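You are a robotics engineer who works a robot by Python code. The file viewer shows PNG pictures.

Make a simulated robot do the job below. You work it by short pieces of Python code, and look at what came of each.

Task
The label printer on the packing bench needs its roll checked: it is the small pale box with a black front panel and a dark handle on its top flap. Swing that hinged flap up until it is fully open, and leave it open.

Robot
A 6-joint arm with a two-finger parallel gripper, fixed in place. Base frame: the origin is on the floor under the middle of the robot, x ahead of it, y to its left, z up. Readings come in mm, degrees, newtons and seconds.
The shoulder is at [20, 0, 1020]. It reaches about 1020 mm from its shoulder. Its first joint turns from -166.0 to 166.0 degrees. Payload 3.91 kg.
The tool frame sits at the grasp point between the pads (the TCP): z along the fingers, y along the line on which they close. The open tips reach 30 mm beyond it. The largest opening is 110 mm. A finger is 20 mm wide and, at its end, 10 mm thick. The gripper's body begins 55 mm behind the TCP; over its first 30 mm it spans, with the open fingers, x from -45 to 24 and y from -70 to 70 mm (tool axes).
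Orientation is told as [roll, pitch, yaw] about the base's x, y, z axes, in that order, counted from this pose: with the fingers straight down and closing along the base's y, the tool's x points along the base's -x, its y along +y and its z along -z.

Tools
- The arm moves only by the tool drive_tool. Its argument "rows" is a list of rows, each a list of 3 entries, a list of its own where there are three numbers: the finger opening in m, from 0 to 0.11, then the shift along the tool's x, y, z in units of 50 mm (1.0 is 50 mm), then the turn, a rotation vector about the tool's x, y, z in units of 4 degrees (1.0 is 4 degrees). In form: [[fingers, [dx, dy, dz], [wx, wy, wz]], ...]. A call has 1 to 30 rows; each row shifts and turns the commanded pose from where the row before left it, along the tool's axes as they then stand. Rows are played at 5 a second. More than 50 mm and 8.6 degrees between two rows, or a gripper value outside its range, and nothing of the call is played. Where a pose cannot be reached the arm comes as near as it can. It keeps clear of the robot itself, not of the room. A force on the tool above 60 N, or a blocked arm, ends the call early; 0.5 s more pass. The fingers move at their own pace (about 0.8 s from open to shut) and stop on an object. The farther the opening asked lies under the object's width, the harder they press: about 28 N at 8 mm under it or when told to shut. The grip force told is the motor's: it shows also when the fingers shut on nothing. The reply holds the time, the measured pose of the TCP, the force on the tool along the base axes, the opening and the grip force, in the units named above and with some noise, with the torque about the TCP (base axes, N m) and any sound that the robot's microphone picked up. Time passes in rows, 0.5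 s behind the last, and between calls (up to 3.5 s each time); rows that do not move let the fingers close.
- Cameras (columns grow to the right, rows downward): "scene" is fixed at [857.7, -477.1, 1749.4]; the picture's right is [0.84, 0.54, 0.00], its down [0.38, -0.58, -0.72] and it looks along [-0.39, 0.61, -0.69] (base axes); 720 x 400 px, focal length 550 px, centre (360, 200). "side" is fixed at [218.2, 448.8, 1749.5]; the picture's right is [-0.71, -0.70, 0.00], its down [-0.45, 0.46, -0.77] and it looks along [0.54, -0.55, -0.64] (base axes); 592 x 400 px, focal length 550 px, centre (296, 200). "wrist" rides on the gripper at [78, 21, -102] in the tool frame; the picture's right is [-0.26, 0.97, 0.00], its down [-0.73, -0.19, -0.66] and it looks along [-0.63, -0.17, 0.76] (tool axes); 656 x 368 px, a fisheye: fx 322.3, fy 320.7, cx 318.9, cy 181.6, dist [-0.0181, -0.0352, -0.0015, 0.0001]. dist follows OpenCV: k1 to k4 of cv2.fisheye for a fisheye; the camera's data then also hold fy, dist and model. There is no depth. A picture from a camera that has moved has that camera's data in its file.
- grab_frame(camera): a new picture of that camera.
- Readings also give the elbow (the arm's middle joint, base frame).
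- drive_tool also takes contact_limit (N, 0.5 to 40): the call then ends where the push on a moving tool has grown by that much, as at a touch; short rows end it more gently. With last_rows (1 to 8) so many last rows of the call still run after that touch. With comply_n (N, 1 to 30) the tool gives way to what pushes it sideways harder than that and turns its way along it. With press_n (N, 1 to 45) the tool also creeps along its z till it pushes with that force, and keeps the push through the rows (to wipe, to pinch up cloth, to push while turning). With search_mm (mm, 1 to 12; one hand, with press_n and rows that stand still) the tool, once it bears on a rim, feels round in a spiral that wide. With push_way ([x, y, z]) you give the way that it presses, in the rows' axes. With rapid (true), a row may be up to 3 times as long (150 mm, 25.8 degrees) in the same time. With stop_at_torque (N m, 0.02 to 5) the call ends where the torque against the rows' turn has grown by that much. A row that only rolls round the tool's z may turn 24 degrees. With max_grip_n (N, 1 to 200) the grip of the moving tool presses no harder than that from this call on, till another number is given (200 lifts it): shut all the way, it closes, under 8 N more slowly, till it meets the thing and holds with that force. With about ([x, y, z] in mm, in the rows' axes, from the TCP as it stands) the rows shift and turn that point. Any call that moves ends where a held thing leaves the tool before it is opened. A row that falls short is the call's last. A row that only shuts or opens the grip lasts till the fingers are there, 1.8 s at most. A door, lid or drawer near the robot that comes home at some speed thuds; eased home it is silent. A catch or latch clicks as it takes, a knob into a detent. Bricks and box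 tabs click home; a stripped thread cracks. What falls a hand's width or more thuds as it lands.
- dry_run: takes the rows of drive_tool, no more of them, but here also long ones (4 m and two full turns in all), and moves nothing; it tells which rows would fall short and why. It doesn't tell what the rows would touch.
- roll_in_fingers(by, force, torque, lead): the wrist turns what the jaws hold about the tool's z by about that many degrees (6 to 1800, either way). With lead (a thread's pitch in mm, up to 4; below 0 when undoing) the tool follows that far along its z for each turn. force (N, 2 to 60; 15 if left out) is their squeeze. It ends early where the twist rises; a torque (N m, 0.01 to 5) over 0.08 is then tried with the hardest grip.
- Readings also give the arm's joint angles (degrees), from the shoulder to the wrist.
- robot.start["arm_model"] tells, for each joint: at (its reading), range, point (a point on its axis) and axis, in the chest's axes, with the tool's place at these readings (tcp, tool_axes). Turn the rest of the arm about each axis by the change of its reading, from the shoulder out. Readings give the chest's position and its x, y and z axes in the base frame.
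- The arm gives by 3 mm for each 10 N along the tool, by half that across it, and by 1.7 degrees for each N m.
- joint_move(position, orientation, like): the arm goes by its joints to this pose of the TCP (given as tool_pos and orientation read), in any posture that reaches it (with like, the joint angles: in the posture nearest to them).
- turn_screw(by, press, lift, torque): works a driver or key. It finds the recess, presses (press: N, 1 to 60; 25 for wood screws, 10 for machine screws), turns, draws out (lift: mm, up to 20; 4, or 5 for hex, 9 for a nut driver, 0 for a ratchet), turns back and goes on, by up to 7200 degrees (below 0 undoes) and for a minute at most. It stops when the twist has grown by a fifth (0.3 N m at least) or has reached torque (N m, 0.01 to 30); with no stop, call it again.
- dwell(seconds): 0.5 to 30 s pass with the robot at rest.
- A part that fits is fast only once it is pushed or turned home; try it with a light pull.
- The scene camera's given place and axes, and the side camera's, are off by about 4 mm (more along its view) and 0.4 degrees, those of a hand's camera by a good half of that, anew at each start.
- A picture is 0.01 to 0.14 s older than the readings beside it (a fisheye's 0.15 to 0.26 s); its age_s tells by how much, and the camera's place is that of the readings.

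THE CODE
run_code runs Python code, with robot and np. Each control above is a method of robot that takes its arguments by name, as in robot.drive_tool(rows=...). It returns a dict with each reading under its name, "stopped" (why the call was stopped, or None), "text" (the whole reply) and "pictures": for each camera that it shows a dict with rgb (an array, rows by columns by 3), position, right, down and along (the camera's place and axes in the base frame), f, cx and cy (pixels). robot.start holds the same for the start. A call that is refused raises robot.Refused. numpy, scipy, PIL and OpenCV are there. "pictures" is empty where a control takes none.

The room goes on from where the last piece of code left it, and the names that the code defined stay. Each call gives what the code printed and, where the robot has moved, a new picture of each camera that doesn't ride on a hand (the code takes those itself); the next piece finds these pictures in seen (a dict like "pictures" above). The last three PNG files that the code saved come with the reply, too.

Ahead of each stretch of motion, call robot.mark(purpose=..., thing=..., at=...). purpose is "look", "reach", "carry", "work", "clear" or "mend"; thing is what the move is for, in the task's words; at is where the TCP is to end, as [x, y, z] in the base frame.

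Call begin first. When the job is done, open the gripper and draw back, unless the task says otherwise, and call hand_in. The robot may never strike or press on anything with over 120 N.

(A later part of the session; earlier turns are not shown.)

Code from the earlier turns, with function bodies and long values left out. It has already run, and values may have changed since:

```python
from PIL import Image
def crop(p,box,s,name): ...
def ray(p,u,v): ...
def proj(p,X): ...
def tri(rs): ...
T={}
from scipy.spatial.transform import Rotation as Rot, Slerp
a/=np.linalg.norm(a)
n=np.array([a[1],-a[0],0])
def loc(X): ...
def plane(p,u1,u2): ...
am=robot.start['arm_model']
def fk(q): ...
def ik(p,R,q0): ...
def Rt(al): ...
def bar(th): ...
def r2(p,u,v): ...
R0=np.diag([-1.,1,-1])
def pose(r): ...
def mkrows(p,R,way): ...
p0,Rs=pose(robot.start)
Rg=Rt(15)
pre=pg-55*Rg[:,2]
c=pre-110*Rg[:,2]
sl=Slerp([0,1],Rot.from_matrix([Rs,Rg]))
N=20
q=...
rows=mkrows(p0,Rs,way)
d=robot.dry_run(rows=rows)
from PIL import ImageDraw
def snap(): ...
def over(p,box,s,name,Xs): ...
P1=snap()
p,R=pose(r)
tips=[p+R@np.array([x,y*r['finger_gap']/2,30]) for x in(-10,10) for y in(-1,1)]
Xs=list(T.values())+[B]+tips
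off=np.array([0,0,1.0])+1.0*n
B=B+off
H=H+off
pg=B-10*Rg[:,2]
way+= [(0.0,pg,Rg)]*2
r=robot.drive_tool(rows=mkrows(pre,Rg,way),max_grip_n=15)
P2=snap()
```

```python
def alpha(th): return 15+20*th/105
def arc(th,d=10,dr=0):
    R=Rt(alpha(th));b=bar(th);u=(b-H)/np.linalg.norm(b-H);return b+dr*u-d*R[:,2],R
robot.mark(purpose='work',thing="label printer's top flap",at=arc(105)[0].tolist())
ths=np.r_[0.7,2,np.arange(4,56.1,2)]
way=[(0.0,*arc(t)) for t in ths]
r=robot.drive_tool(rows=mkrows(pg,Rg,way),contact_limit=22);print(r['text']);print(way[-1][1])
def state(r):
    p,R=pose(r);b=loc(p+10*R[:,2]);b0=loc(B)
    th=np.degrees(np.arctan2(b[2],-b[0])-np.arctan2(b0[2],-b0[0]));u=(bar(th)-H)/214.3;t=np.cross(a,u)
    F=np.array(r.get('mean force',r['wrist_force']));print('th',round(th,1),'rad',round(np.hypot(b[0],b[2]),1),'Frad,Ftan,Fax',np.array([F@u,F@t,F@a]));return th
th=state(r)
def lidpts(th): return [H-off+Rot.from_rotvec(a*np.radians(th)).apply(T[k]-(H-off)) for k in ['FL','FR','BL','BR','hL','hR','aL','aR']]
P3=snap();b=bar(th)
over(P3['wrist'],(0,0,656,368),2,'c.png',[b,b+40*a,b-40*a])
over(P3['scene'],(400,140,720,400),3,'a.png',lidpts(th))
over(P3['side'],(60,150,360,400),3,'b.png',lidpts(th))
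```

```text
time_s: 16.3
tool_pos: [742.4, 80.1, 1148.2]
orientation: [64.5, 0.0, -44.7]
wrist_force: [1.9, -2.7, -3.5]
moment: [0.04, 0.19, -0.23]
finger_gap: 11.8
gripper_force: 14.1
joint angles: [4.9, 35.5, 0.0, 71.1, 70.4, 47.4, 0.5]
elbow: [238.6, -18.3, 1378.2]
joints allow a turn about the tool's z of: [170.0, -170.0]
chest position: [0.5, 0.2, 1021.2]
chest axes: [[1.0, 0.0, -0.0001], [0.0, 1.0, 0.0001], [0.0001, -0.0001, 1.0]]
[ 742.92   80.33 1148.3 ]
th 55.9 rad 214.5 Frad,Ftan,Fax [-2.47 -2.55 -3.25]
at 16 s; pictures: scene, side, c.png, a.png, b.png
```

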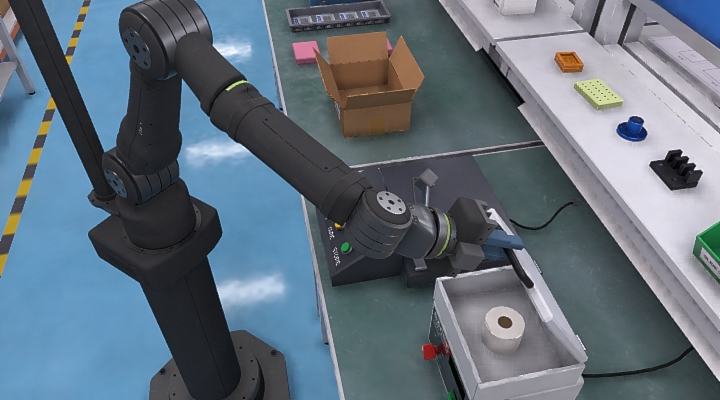

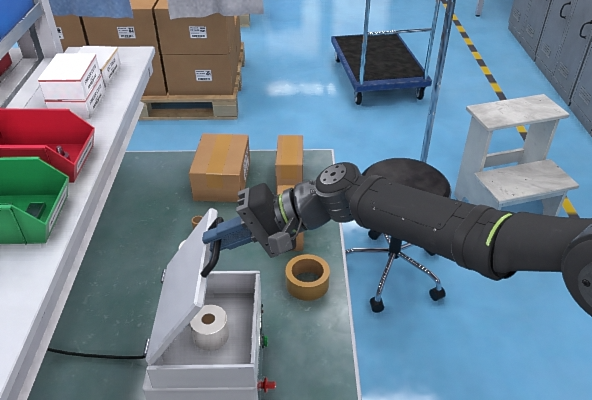

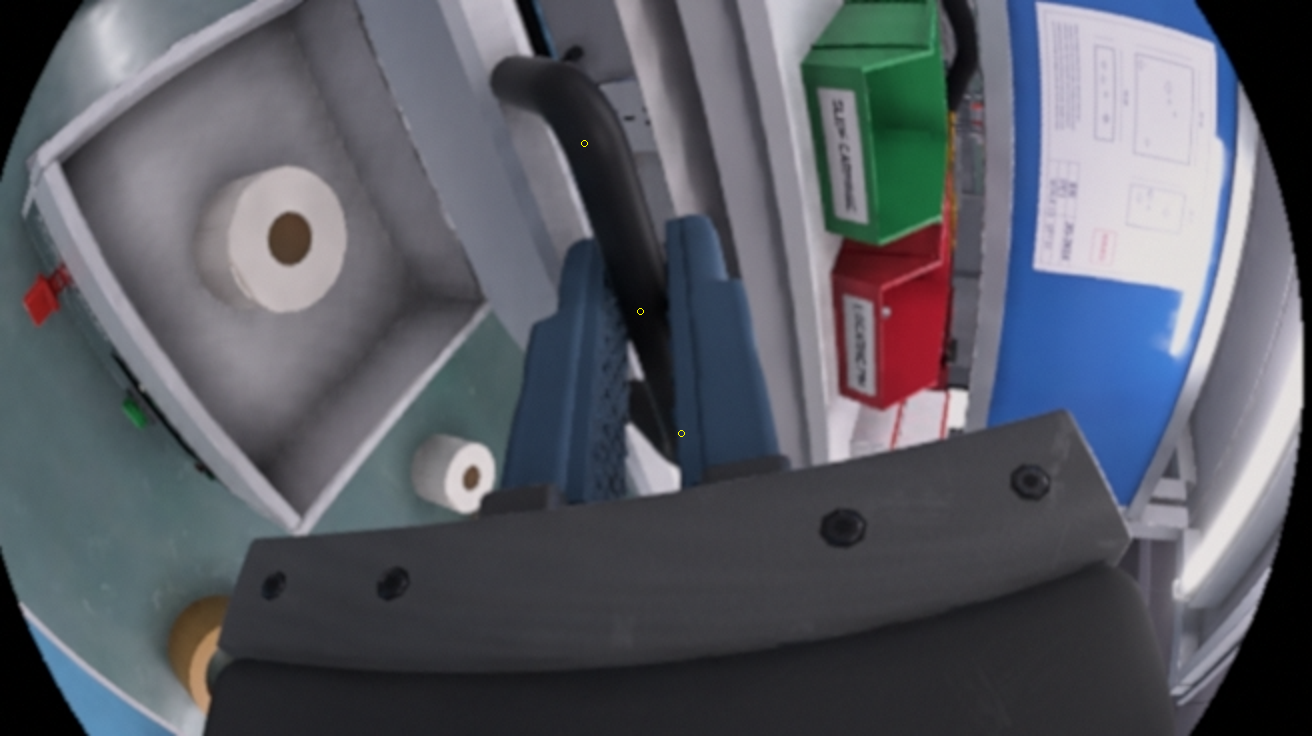

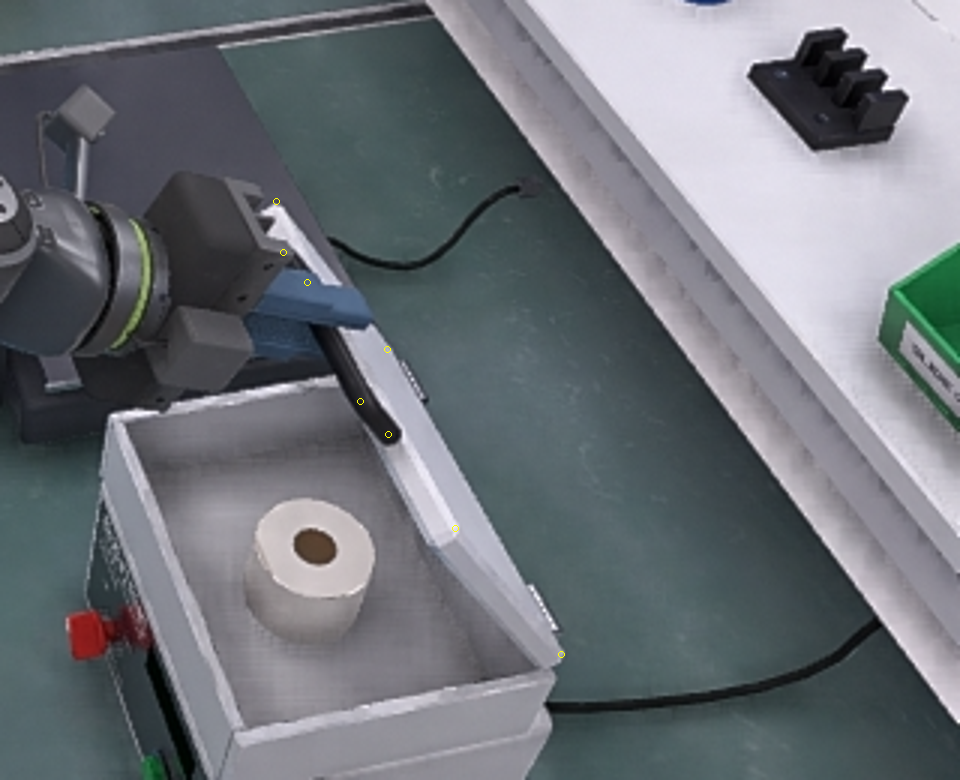

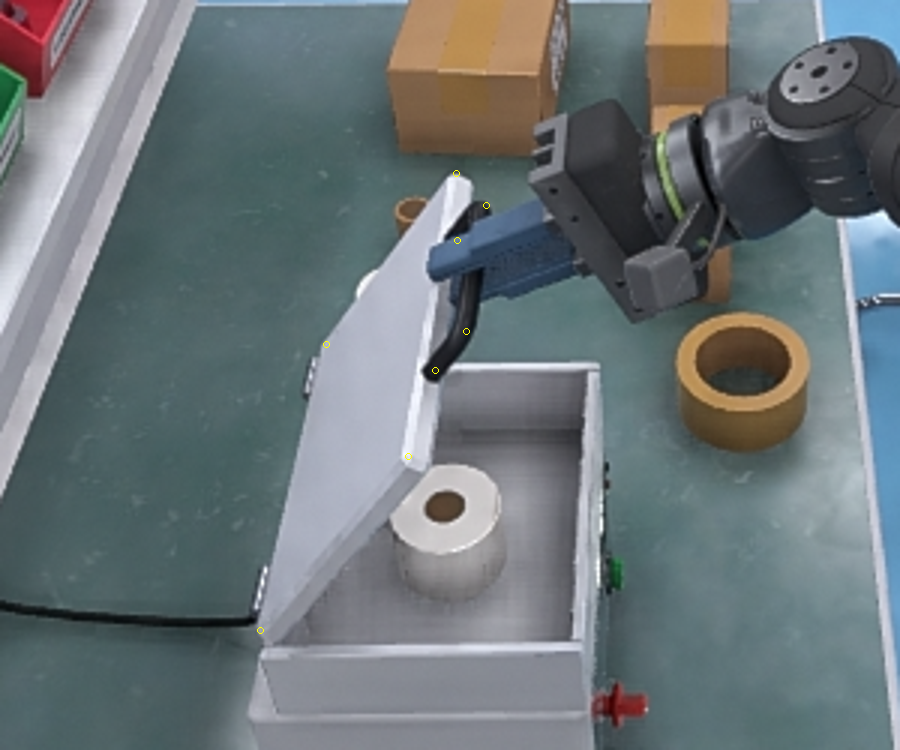

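```python
pc,Rc=way[-1][1],way[-1][2]
ths=np.arange(58,114.1,2)
way=[]
for t in ths:
    k=min(1,(t-56)/40);pp,RR=arc(t,dr=-1.2*k);way.append((0.0,pp-0.8*k*a,RR))
r=robot.drive_tool(rows=mkrows(pc,Rc,way),contact_limit=8);print(r['text'])
th=state(r)
P4=snap();b=bar(th)
over(P4['wrist'],(0,0,656,368),2,'c.png',[b,b+40*a,b-40*a])
over(P4['scene'],(400,140,720,400),3,'a.png',lidpts(th))
over(P4['side'],(30,150,330,400),3,'b.png',lidpts(th))
```

```text
time_s: 22.6
tool_pos: [831.0, 170.3, 1189.5]
orientation: [57.5, 0.6, -45.0]
wrist_force: [0.4, -1.0, -1.2]
moment: [0.04, 0.13, -0.1]
finger_gap: 11.8
gripper_force: 14.2
joint angles: [-3.9, 47.8, 0.0, 41.5, 45.7, 51.1, 32.6]
elbow: [309.5, 22.0, 1324.1]
joints allow a turn about the tool's z of: [140.0, -200.0]
chest position: [0.5, 0.3, 1021.2]
chest axes: [[1.0, 0.0, -0.0001], [0.0, 1.0, 0.0], [0.0001, 0.0, 1.0]]
stopped in row 19: the force on the tool changed by as much as was asked; the commanded pose now lies on the row's line, as far along as the tool got
th 91.9 rad 212.8 Frad,Ftan,Fax [-1.2  -0.44 -0.99]
at 23 s; pictures: scene, side, c.png, a.png, b.png
```

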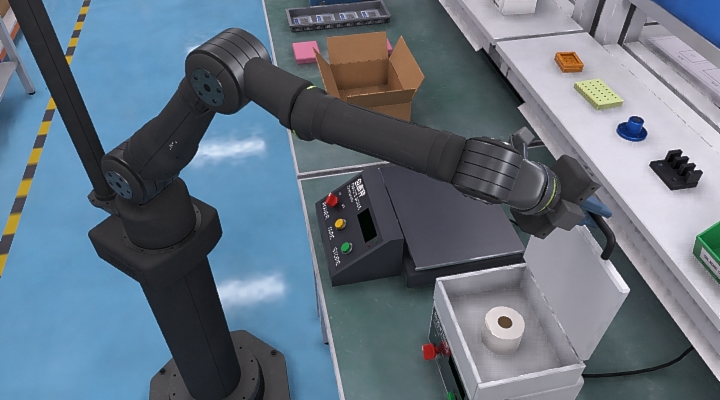

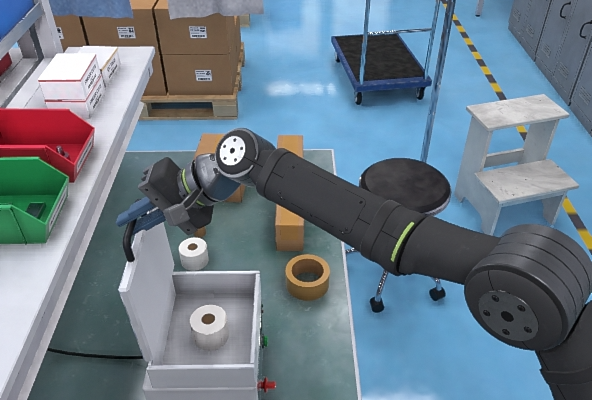

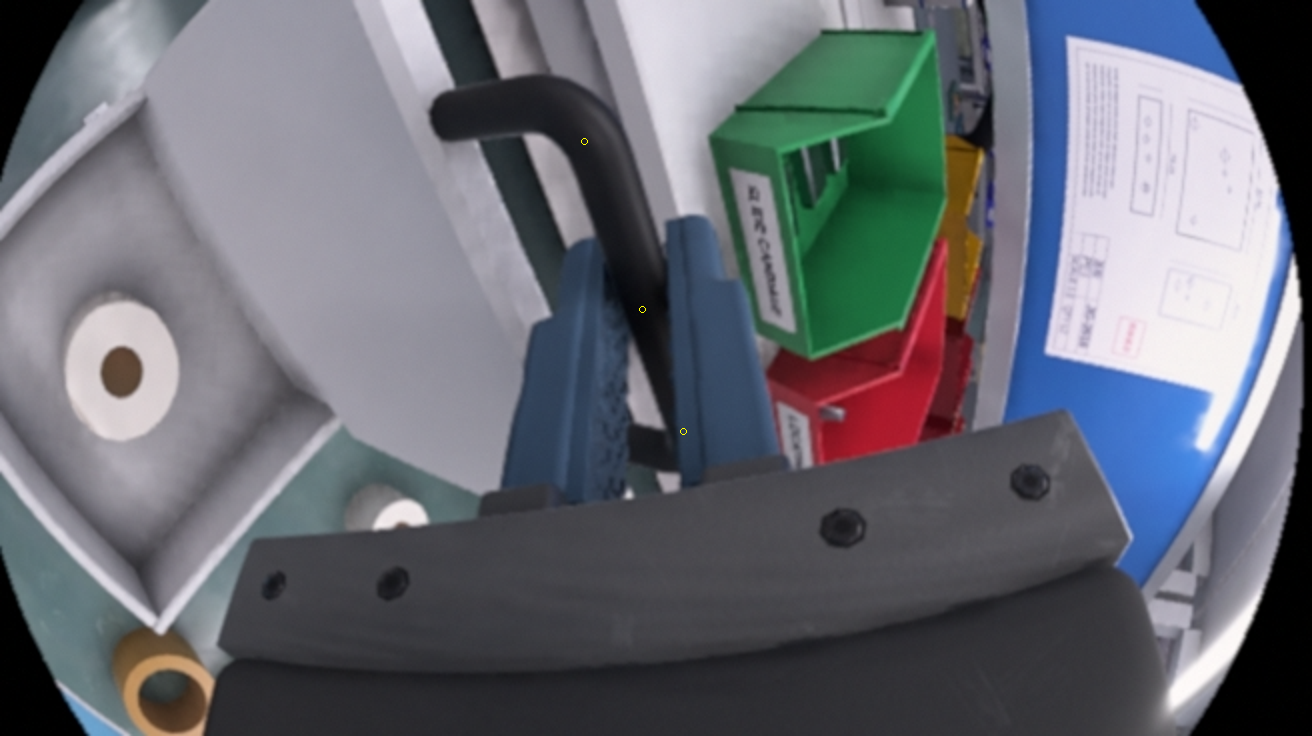

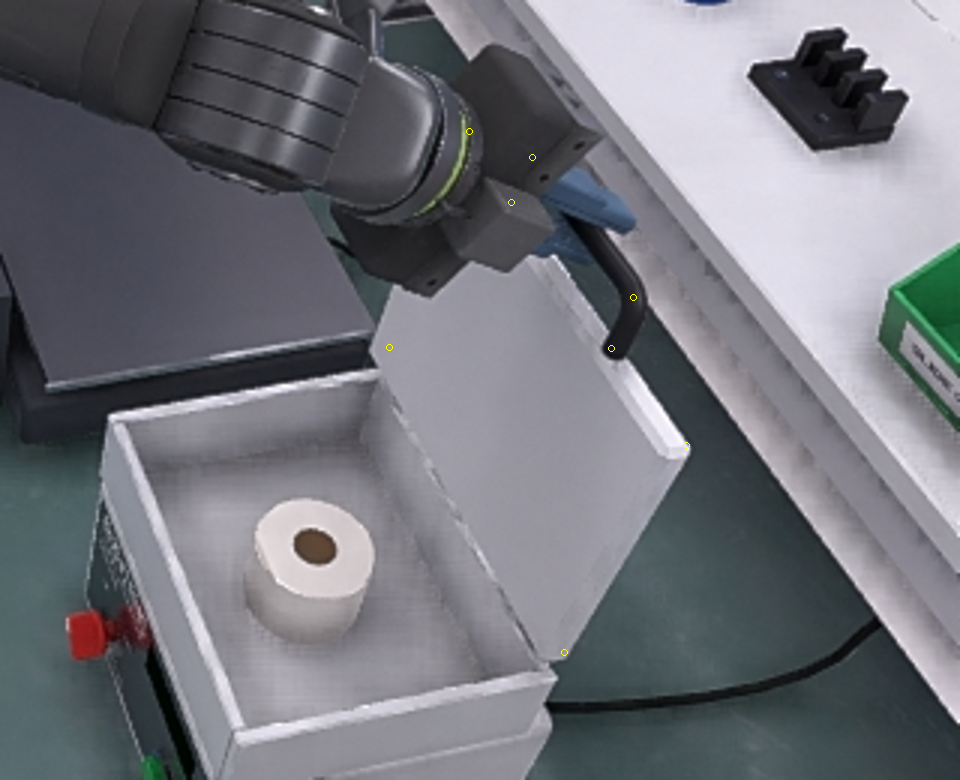

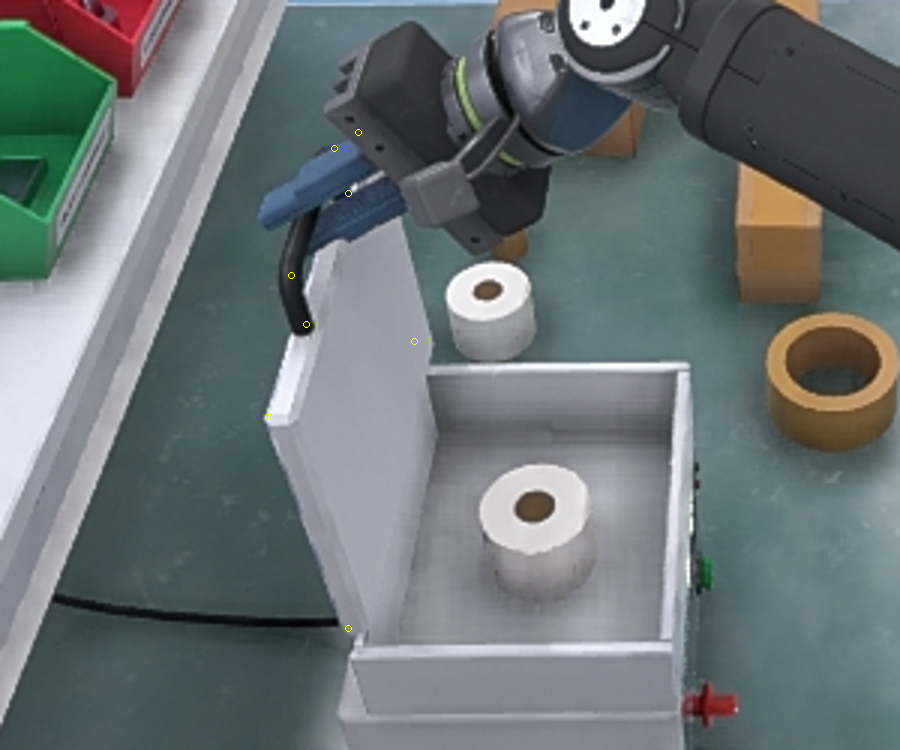

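```python
def arc2(t):
    k=min(1,(t-56)/40);pp,RR=arc(t,dr=-1.2*k);return pp-0.8*k*a,RR
th0=th
pc,Rc=arc2(th0)
way=[(0.0,*arc2(t)) for t in th0+np.r_[np.arange(0.4,2.5,0.4),3,4,5,6,7,8,9,10,11,12,13,14,15,16,17,18,19,20]]
r=robot.drive_tool(rows=mkrows(pc,Rc,way),contact_limit=10);print(r['text'])
th=state(r)
P5=snap();b=bar(th)
over(P5['wrist'],(0,0,656,368),2,'c.png',[b,b+40*a,b-40*a])
over(P5['scene'],(400,140,720,400),3,'a.png',lidpts(th))
over(P5['side'],(30,150,330,400),3,'b.png',lidpts(th))
```

```text
time_s: 23.9
tool_pos: [831.0, 170.3, 1189.6]
orientation: [57.5, 0.2, -44.9]
wrist_force: [1.6, -2.8, -2.6]
moment: [0.07, 0.14, -0.26]
finger_gap: 11.8
gripper_force: 14.0
joint angles: [-4.0, 47.8, 0.0, 41.3, 45.4, 51.3, 32.7]
elbow: [311.2, 18.4, 1323.6]
joints allow a turn about the tool's z of: [140.0, -200.0]
chest position: [0.5, 0.2, 1021.2]
chest axes: [[1.0, 0.0, -0.0001], [0.0, 1.0, 0.0001], [0.0001, -0.0001, 1.0]]
stopped in row 4: the force on the tool changed by as much as was asked; the commanded pose now lies on the row's line, as far along as the tool got
th 91.9 rad 212.9 Frad,Ftan,Fax [-2.6  -0.89 -3.11]
at 24 s; pictures: scene, side, c.png, a.png, b.png
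```

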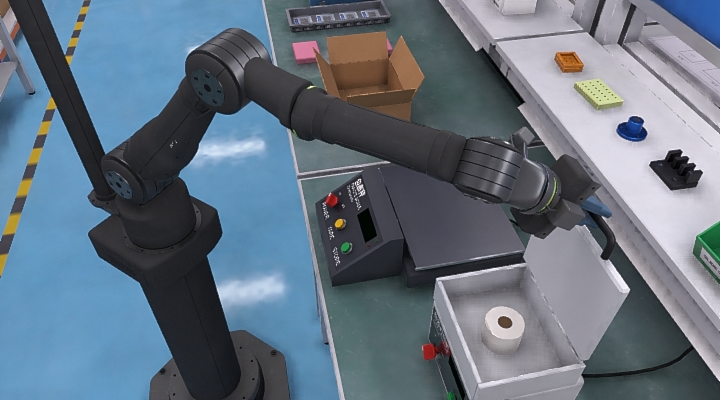

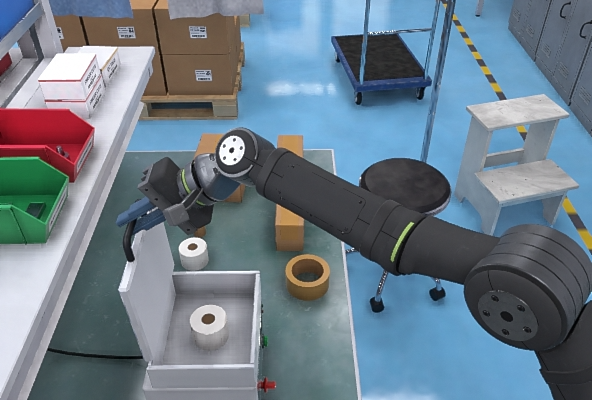

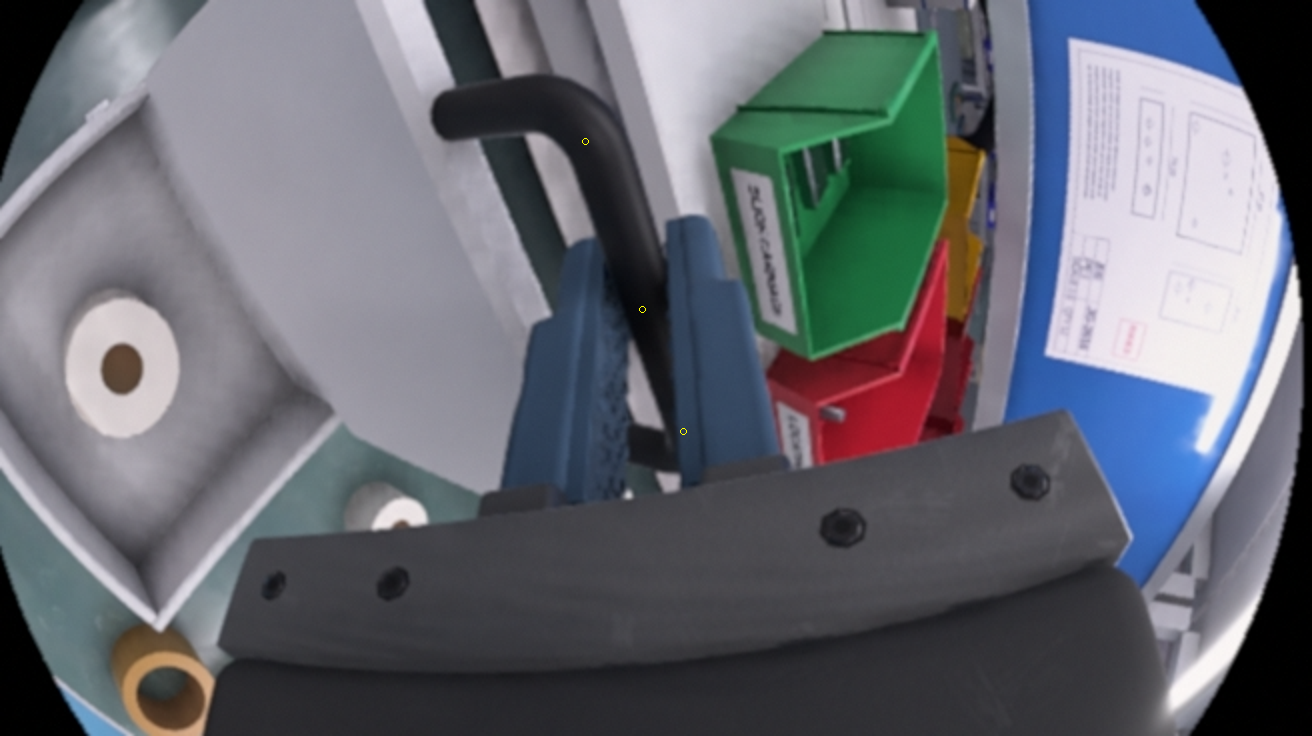

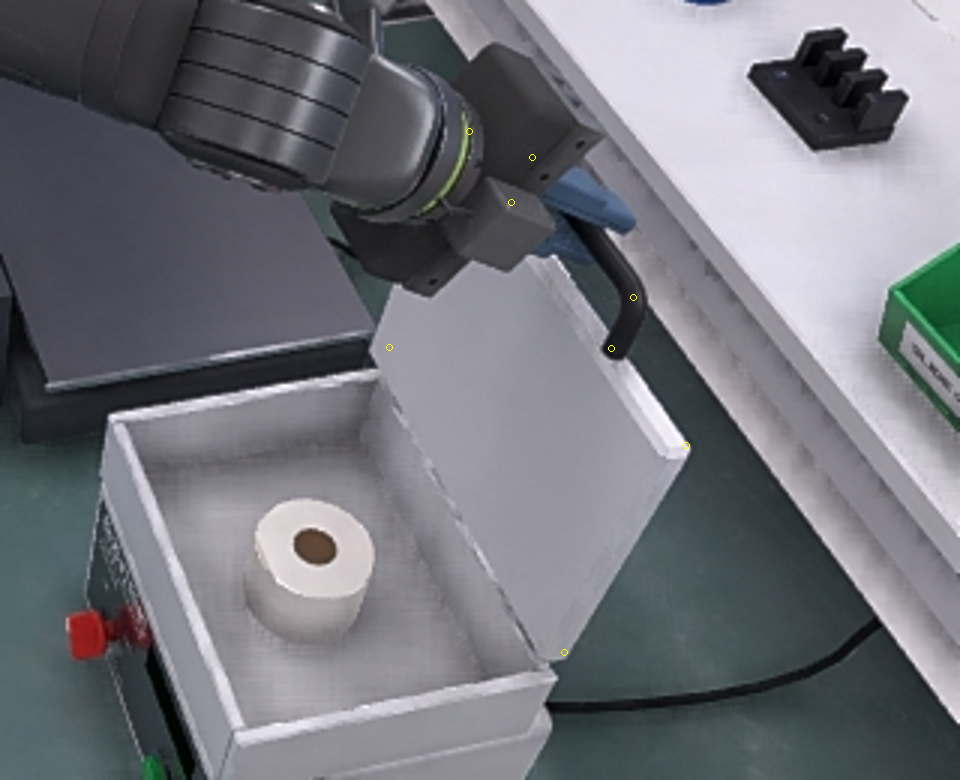

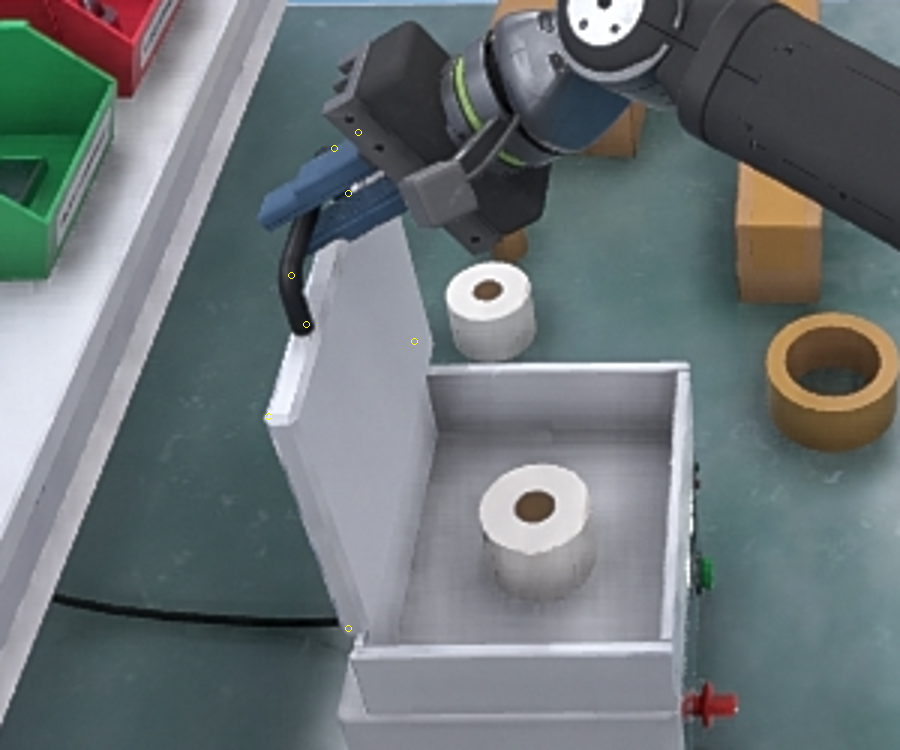

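```python
pc,Rc=pose(r)
pend=pc-130*Rc[:,2]
robot.mark(purpose='clear',thing="label printer's top flap",at=pend.tolist())
r=robot.drive_tool(rows=[[0.024,[0,0,0],[0,0,0]]]);print(r['text'])
P6=snap()
over(P6['wrist'],(0,0,656,368),2,'c.png',[b,b+40*a,b-40*a])
over(P6['scene'],(400,140,720,400),3,'a.png',lidpts(th))
over(P6['side'],(30,150,330,400),3,'b.png',lidpts(th))
```

```text
time_s: 24.7
tool_pos: [830.3, 171.0, 1190.2]
orientation: [57.5, 0.4, -44.5]
wrist_force: [-0.2, -0.4, -0.2]
mean force: [0.49, -1.32, -0.53]
moment: [-0.01, 0.02, -0.02]
finger_gap: 24.0
gripper_force: 0.0
joint angles: [-4.0, 47.9, 0.0, 41.1, 45.6, 51.8, 32.4]
elbow: [309.4, 18.7, 1325.0]
joints allow a turn about the tool's z of: [140.0, -200.0]
chest position: [0.4, 0.3, 1021.2]
chest axes: [[1.0, 0.0, 0.0], [0.0, 1.0, 0.0], [0.0, 0.0, 1.0]]
at 25 s; pictures: scene, side, c.png, a.png, b.png
```

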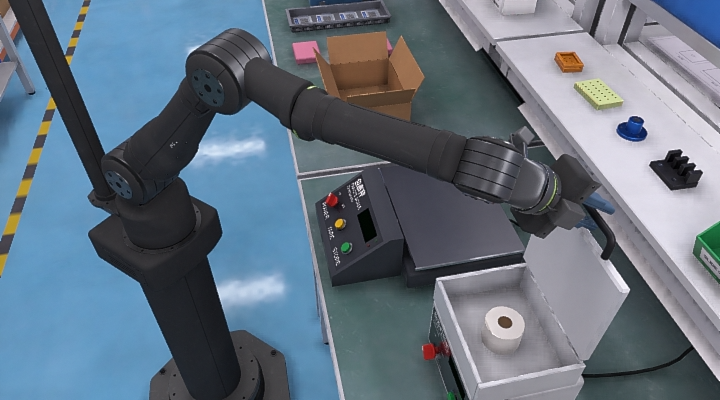

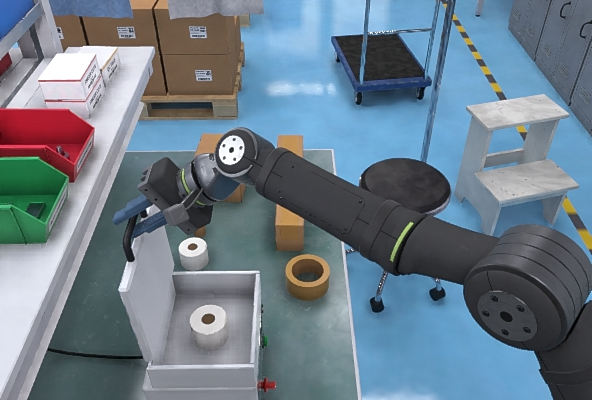

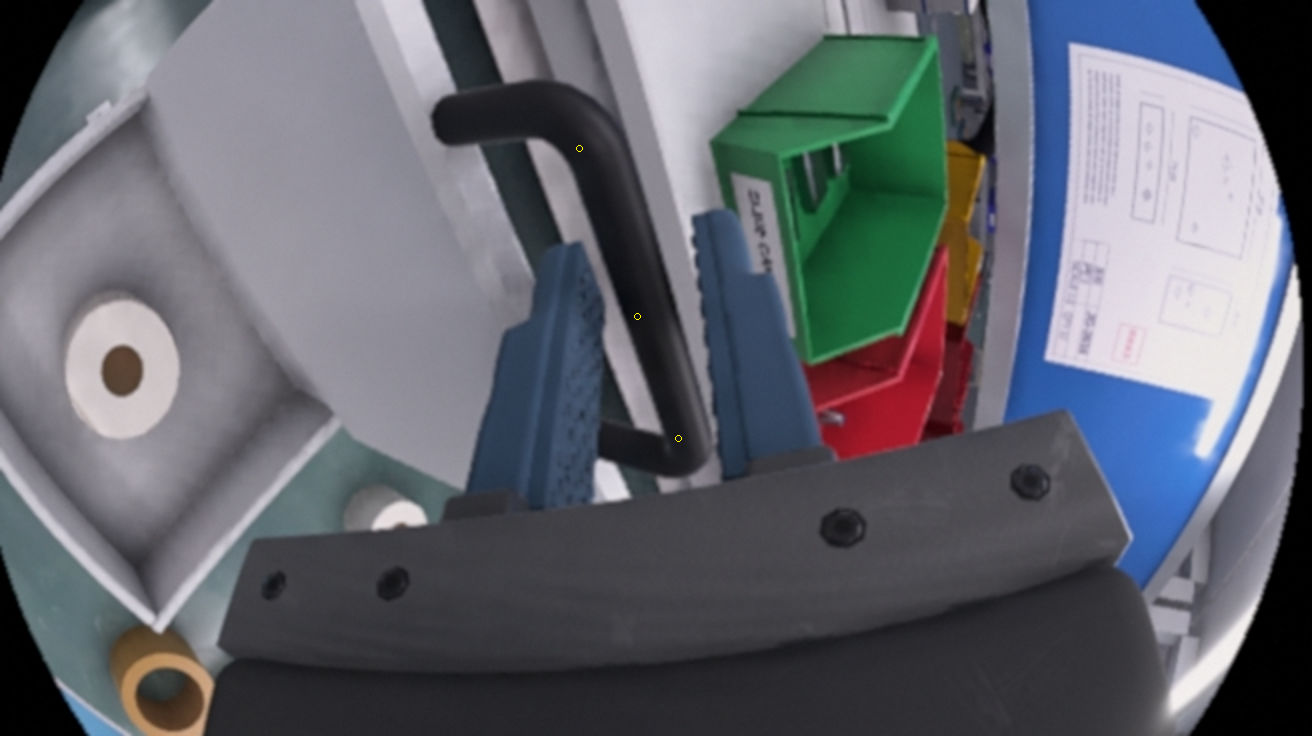

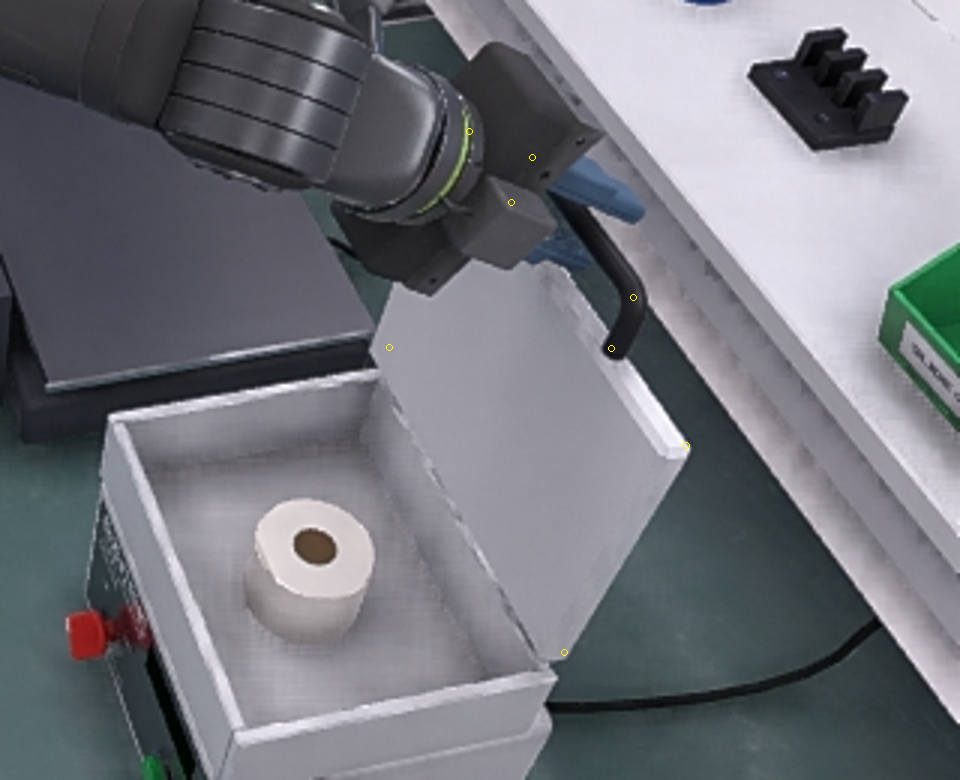

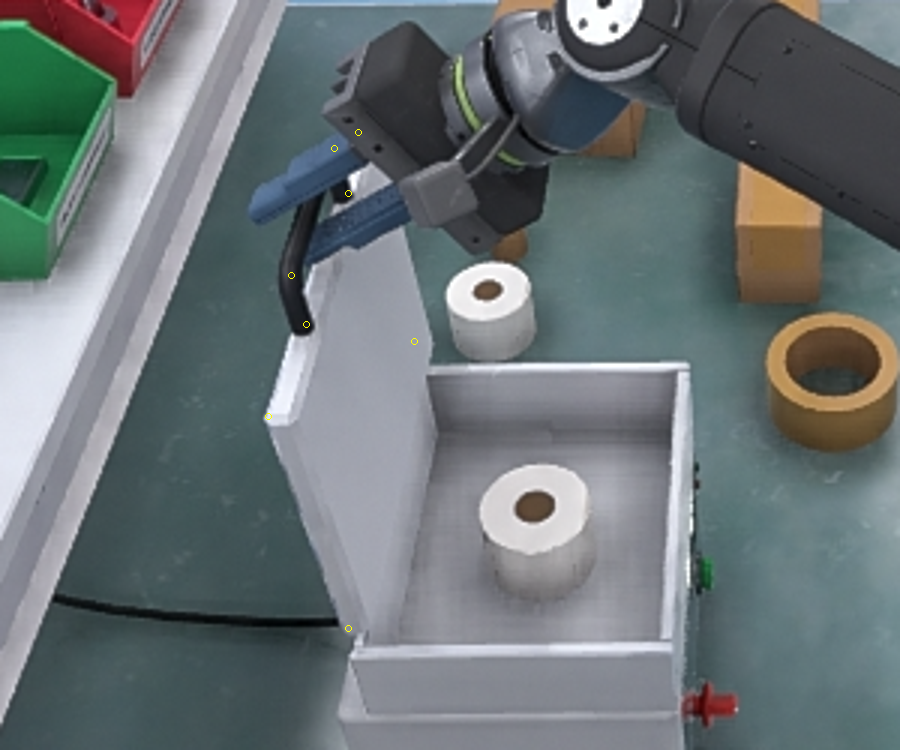

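```python
steps=[4,10,16,20,24,22,18,11,5];gs=[.024,.024,.024,.024,.05,.08,.11,.11,.11]
r=robot.drive_tool(rows=[[g,[0,0,-s/50],[0,0,0]] for g,s in zip(gs,steps)]);print(r['text'])
P7=snap()
over(P7['wrist'],(0,0,656,368),2,'c.png',lidpts(th))
over(P7['scene'],(400,140,720,400),3,'a.png',lidpts(th))
over(P7['side'],(30,150,330,400),3,'b.png',lidpts(th))
```

```text
time_s: 26.8
tool_pos: [754.7, 92.5, 1260.1]
orientation: [57.2, 0.3, -44.5]
wrist_force: [0.5, -0.5, 0.1]
moment: [0.01, -0.01, 0.01]
finger_gap: 110.1
gripper_force: 0.1
joint angles: [2.9, 34.5, 0.0, 52.9, 48.1, 57.8, 28.2]
elbow: [233.8, -11.4, 1384.0]
joints allow a turn about the tool's z of: [140.0, -200.0]
chest position: [0.4, 0.3, 1021.2]
chest axes: [[1.0, 0.0, 0.0], [0.0, 1.0, 0.0], [0.0, 0.0, 1.0]]
at 27 s; pictures: scene, side, c.png, a.png, b.png
```

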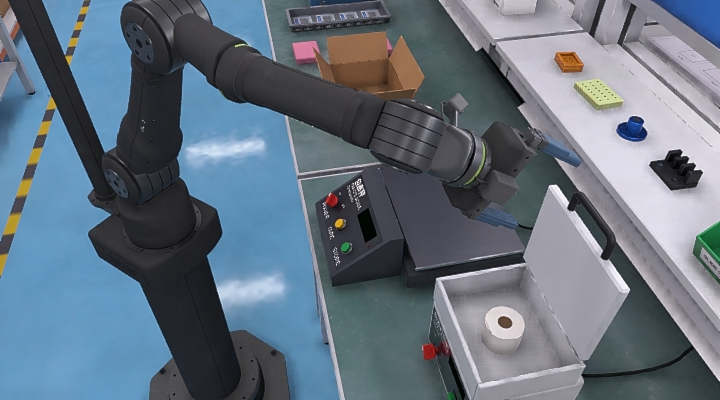

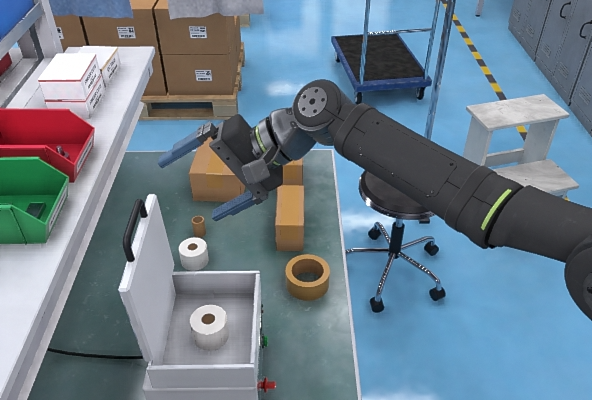

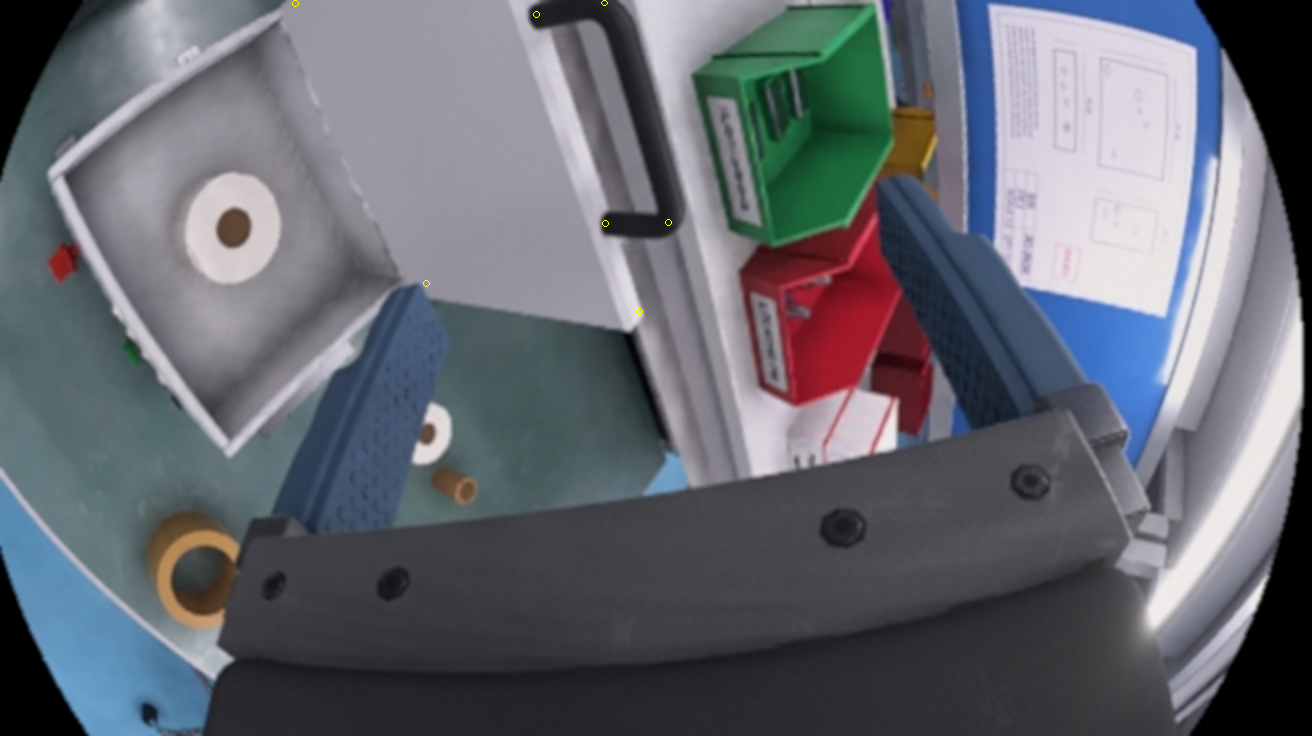

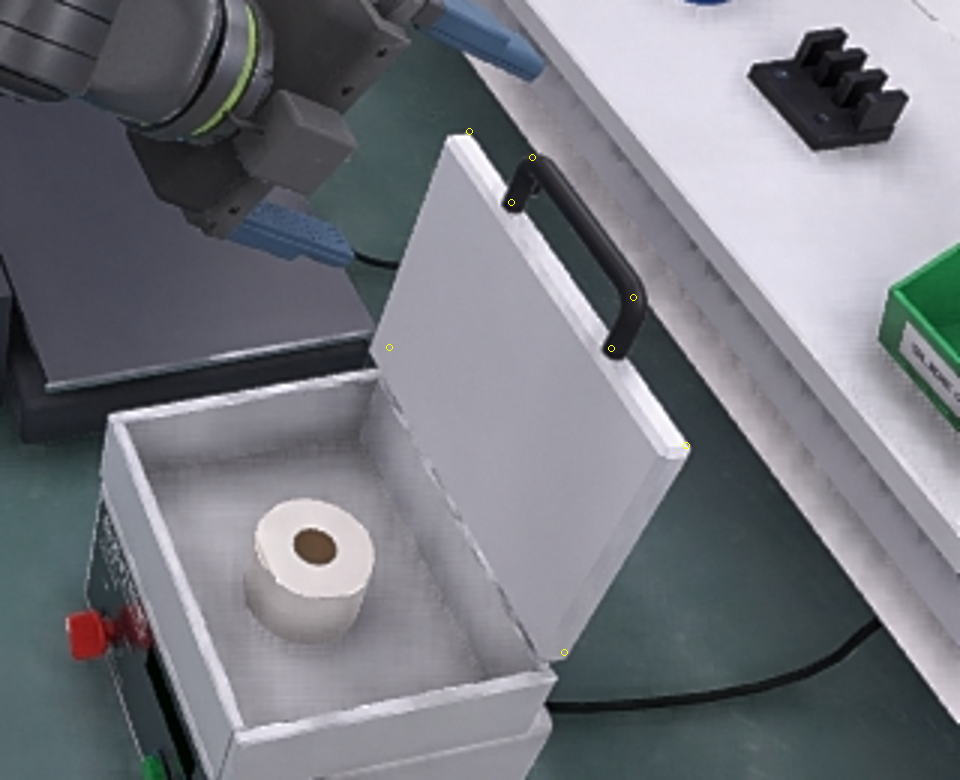

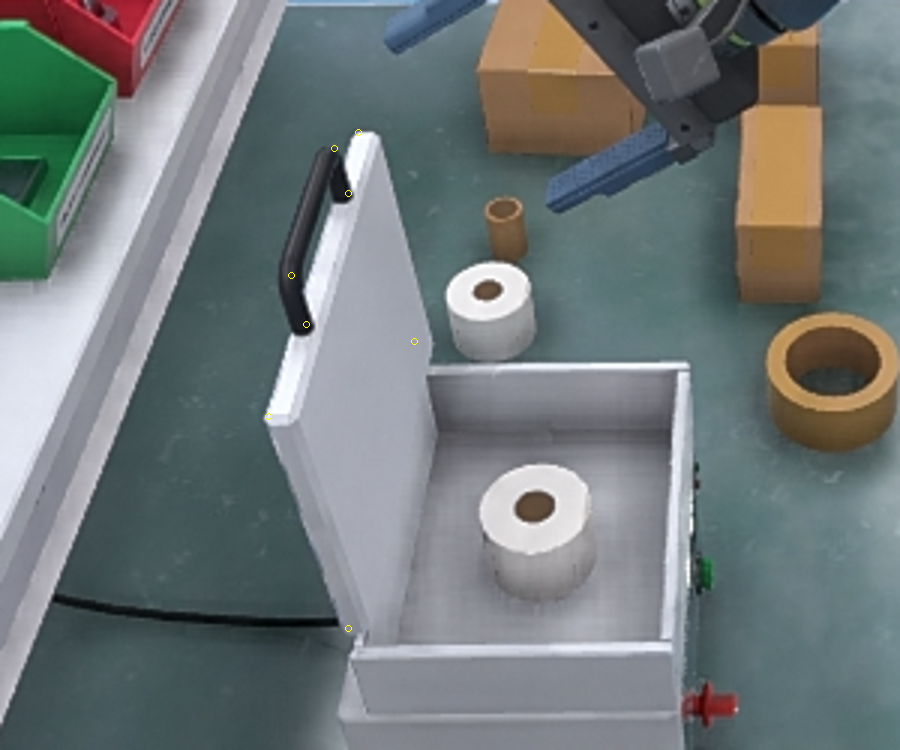

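Request:
hand_in()

```text
Handed in.
```

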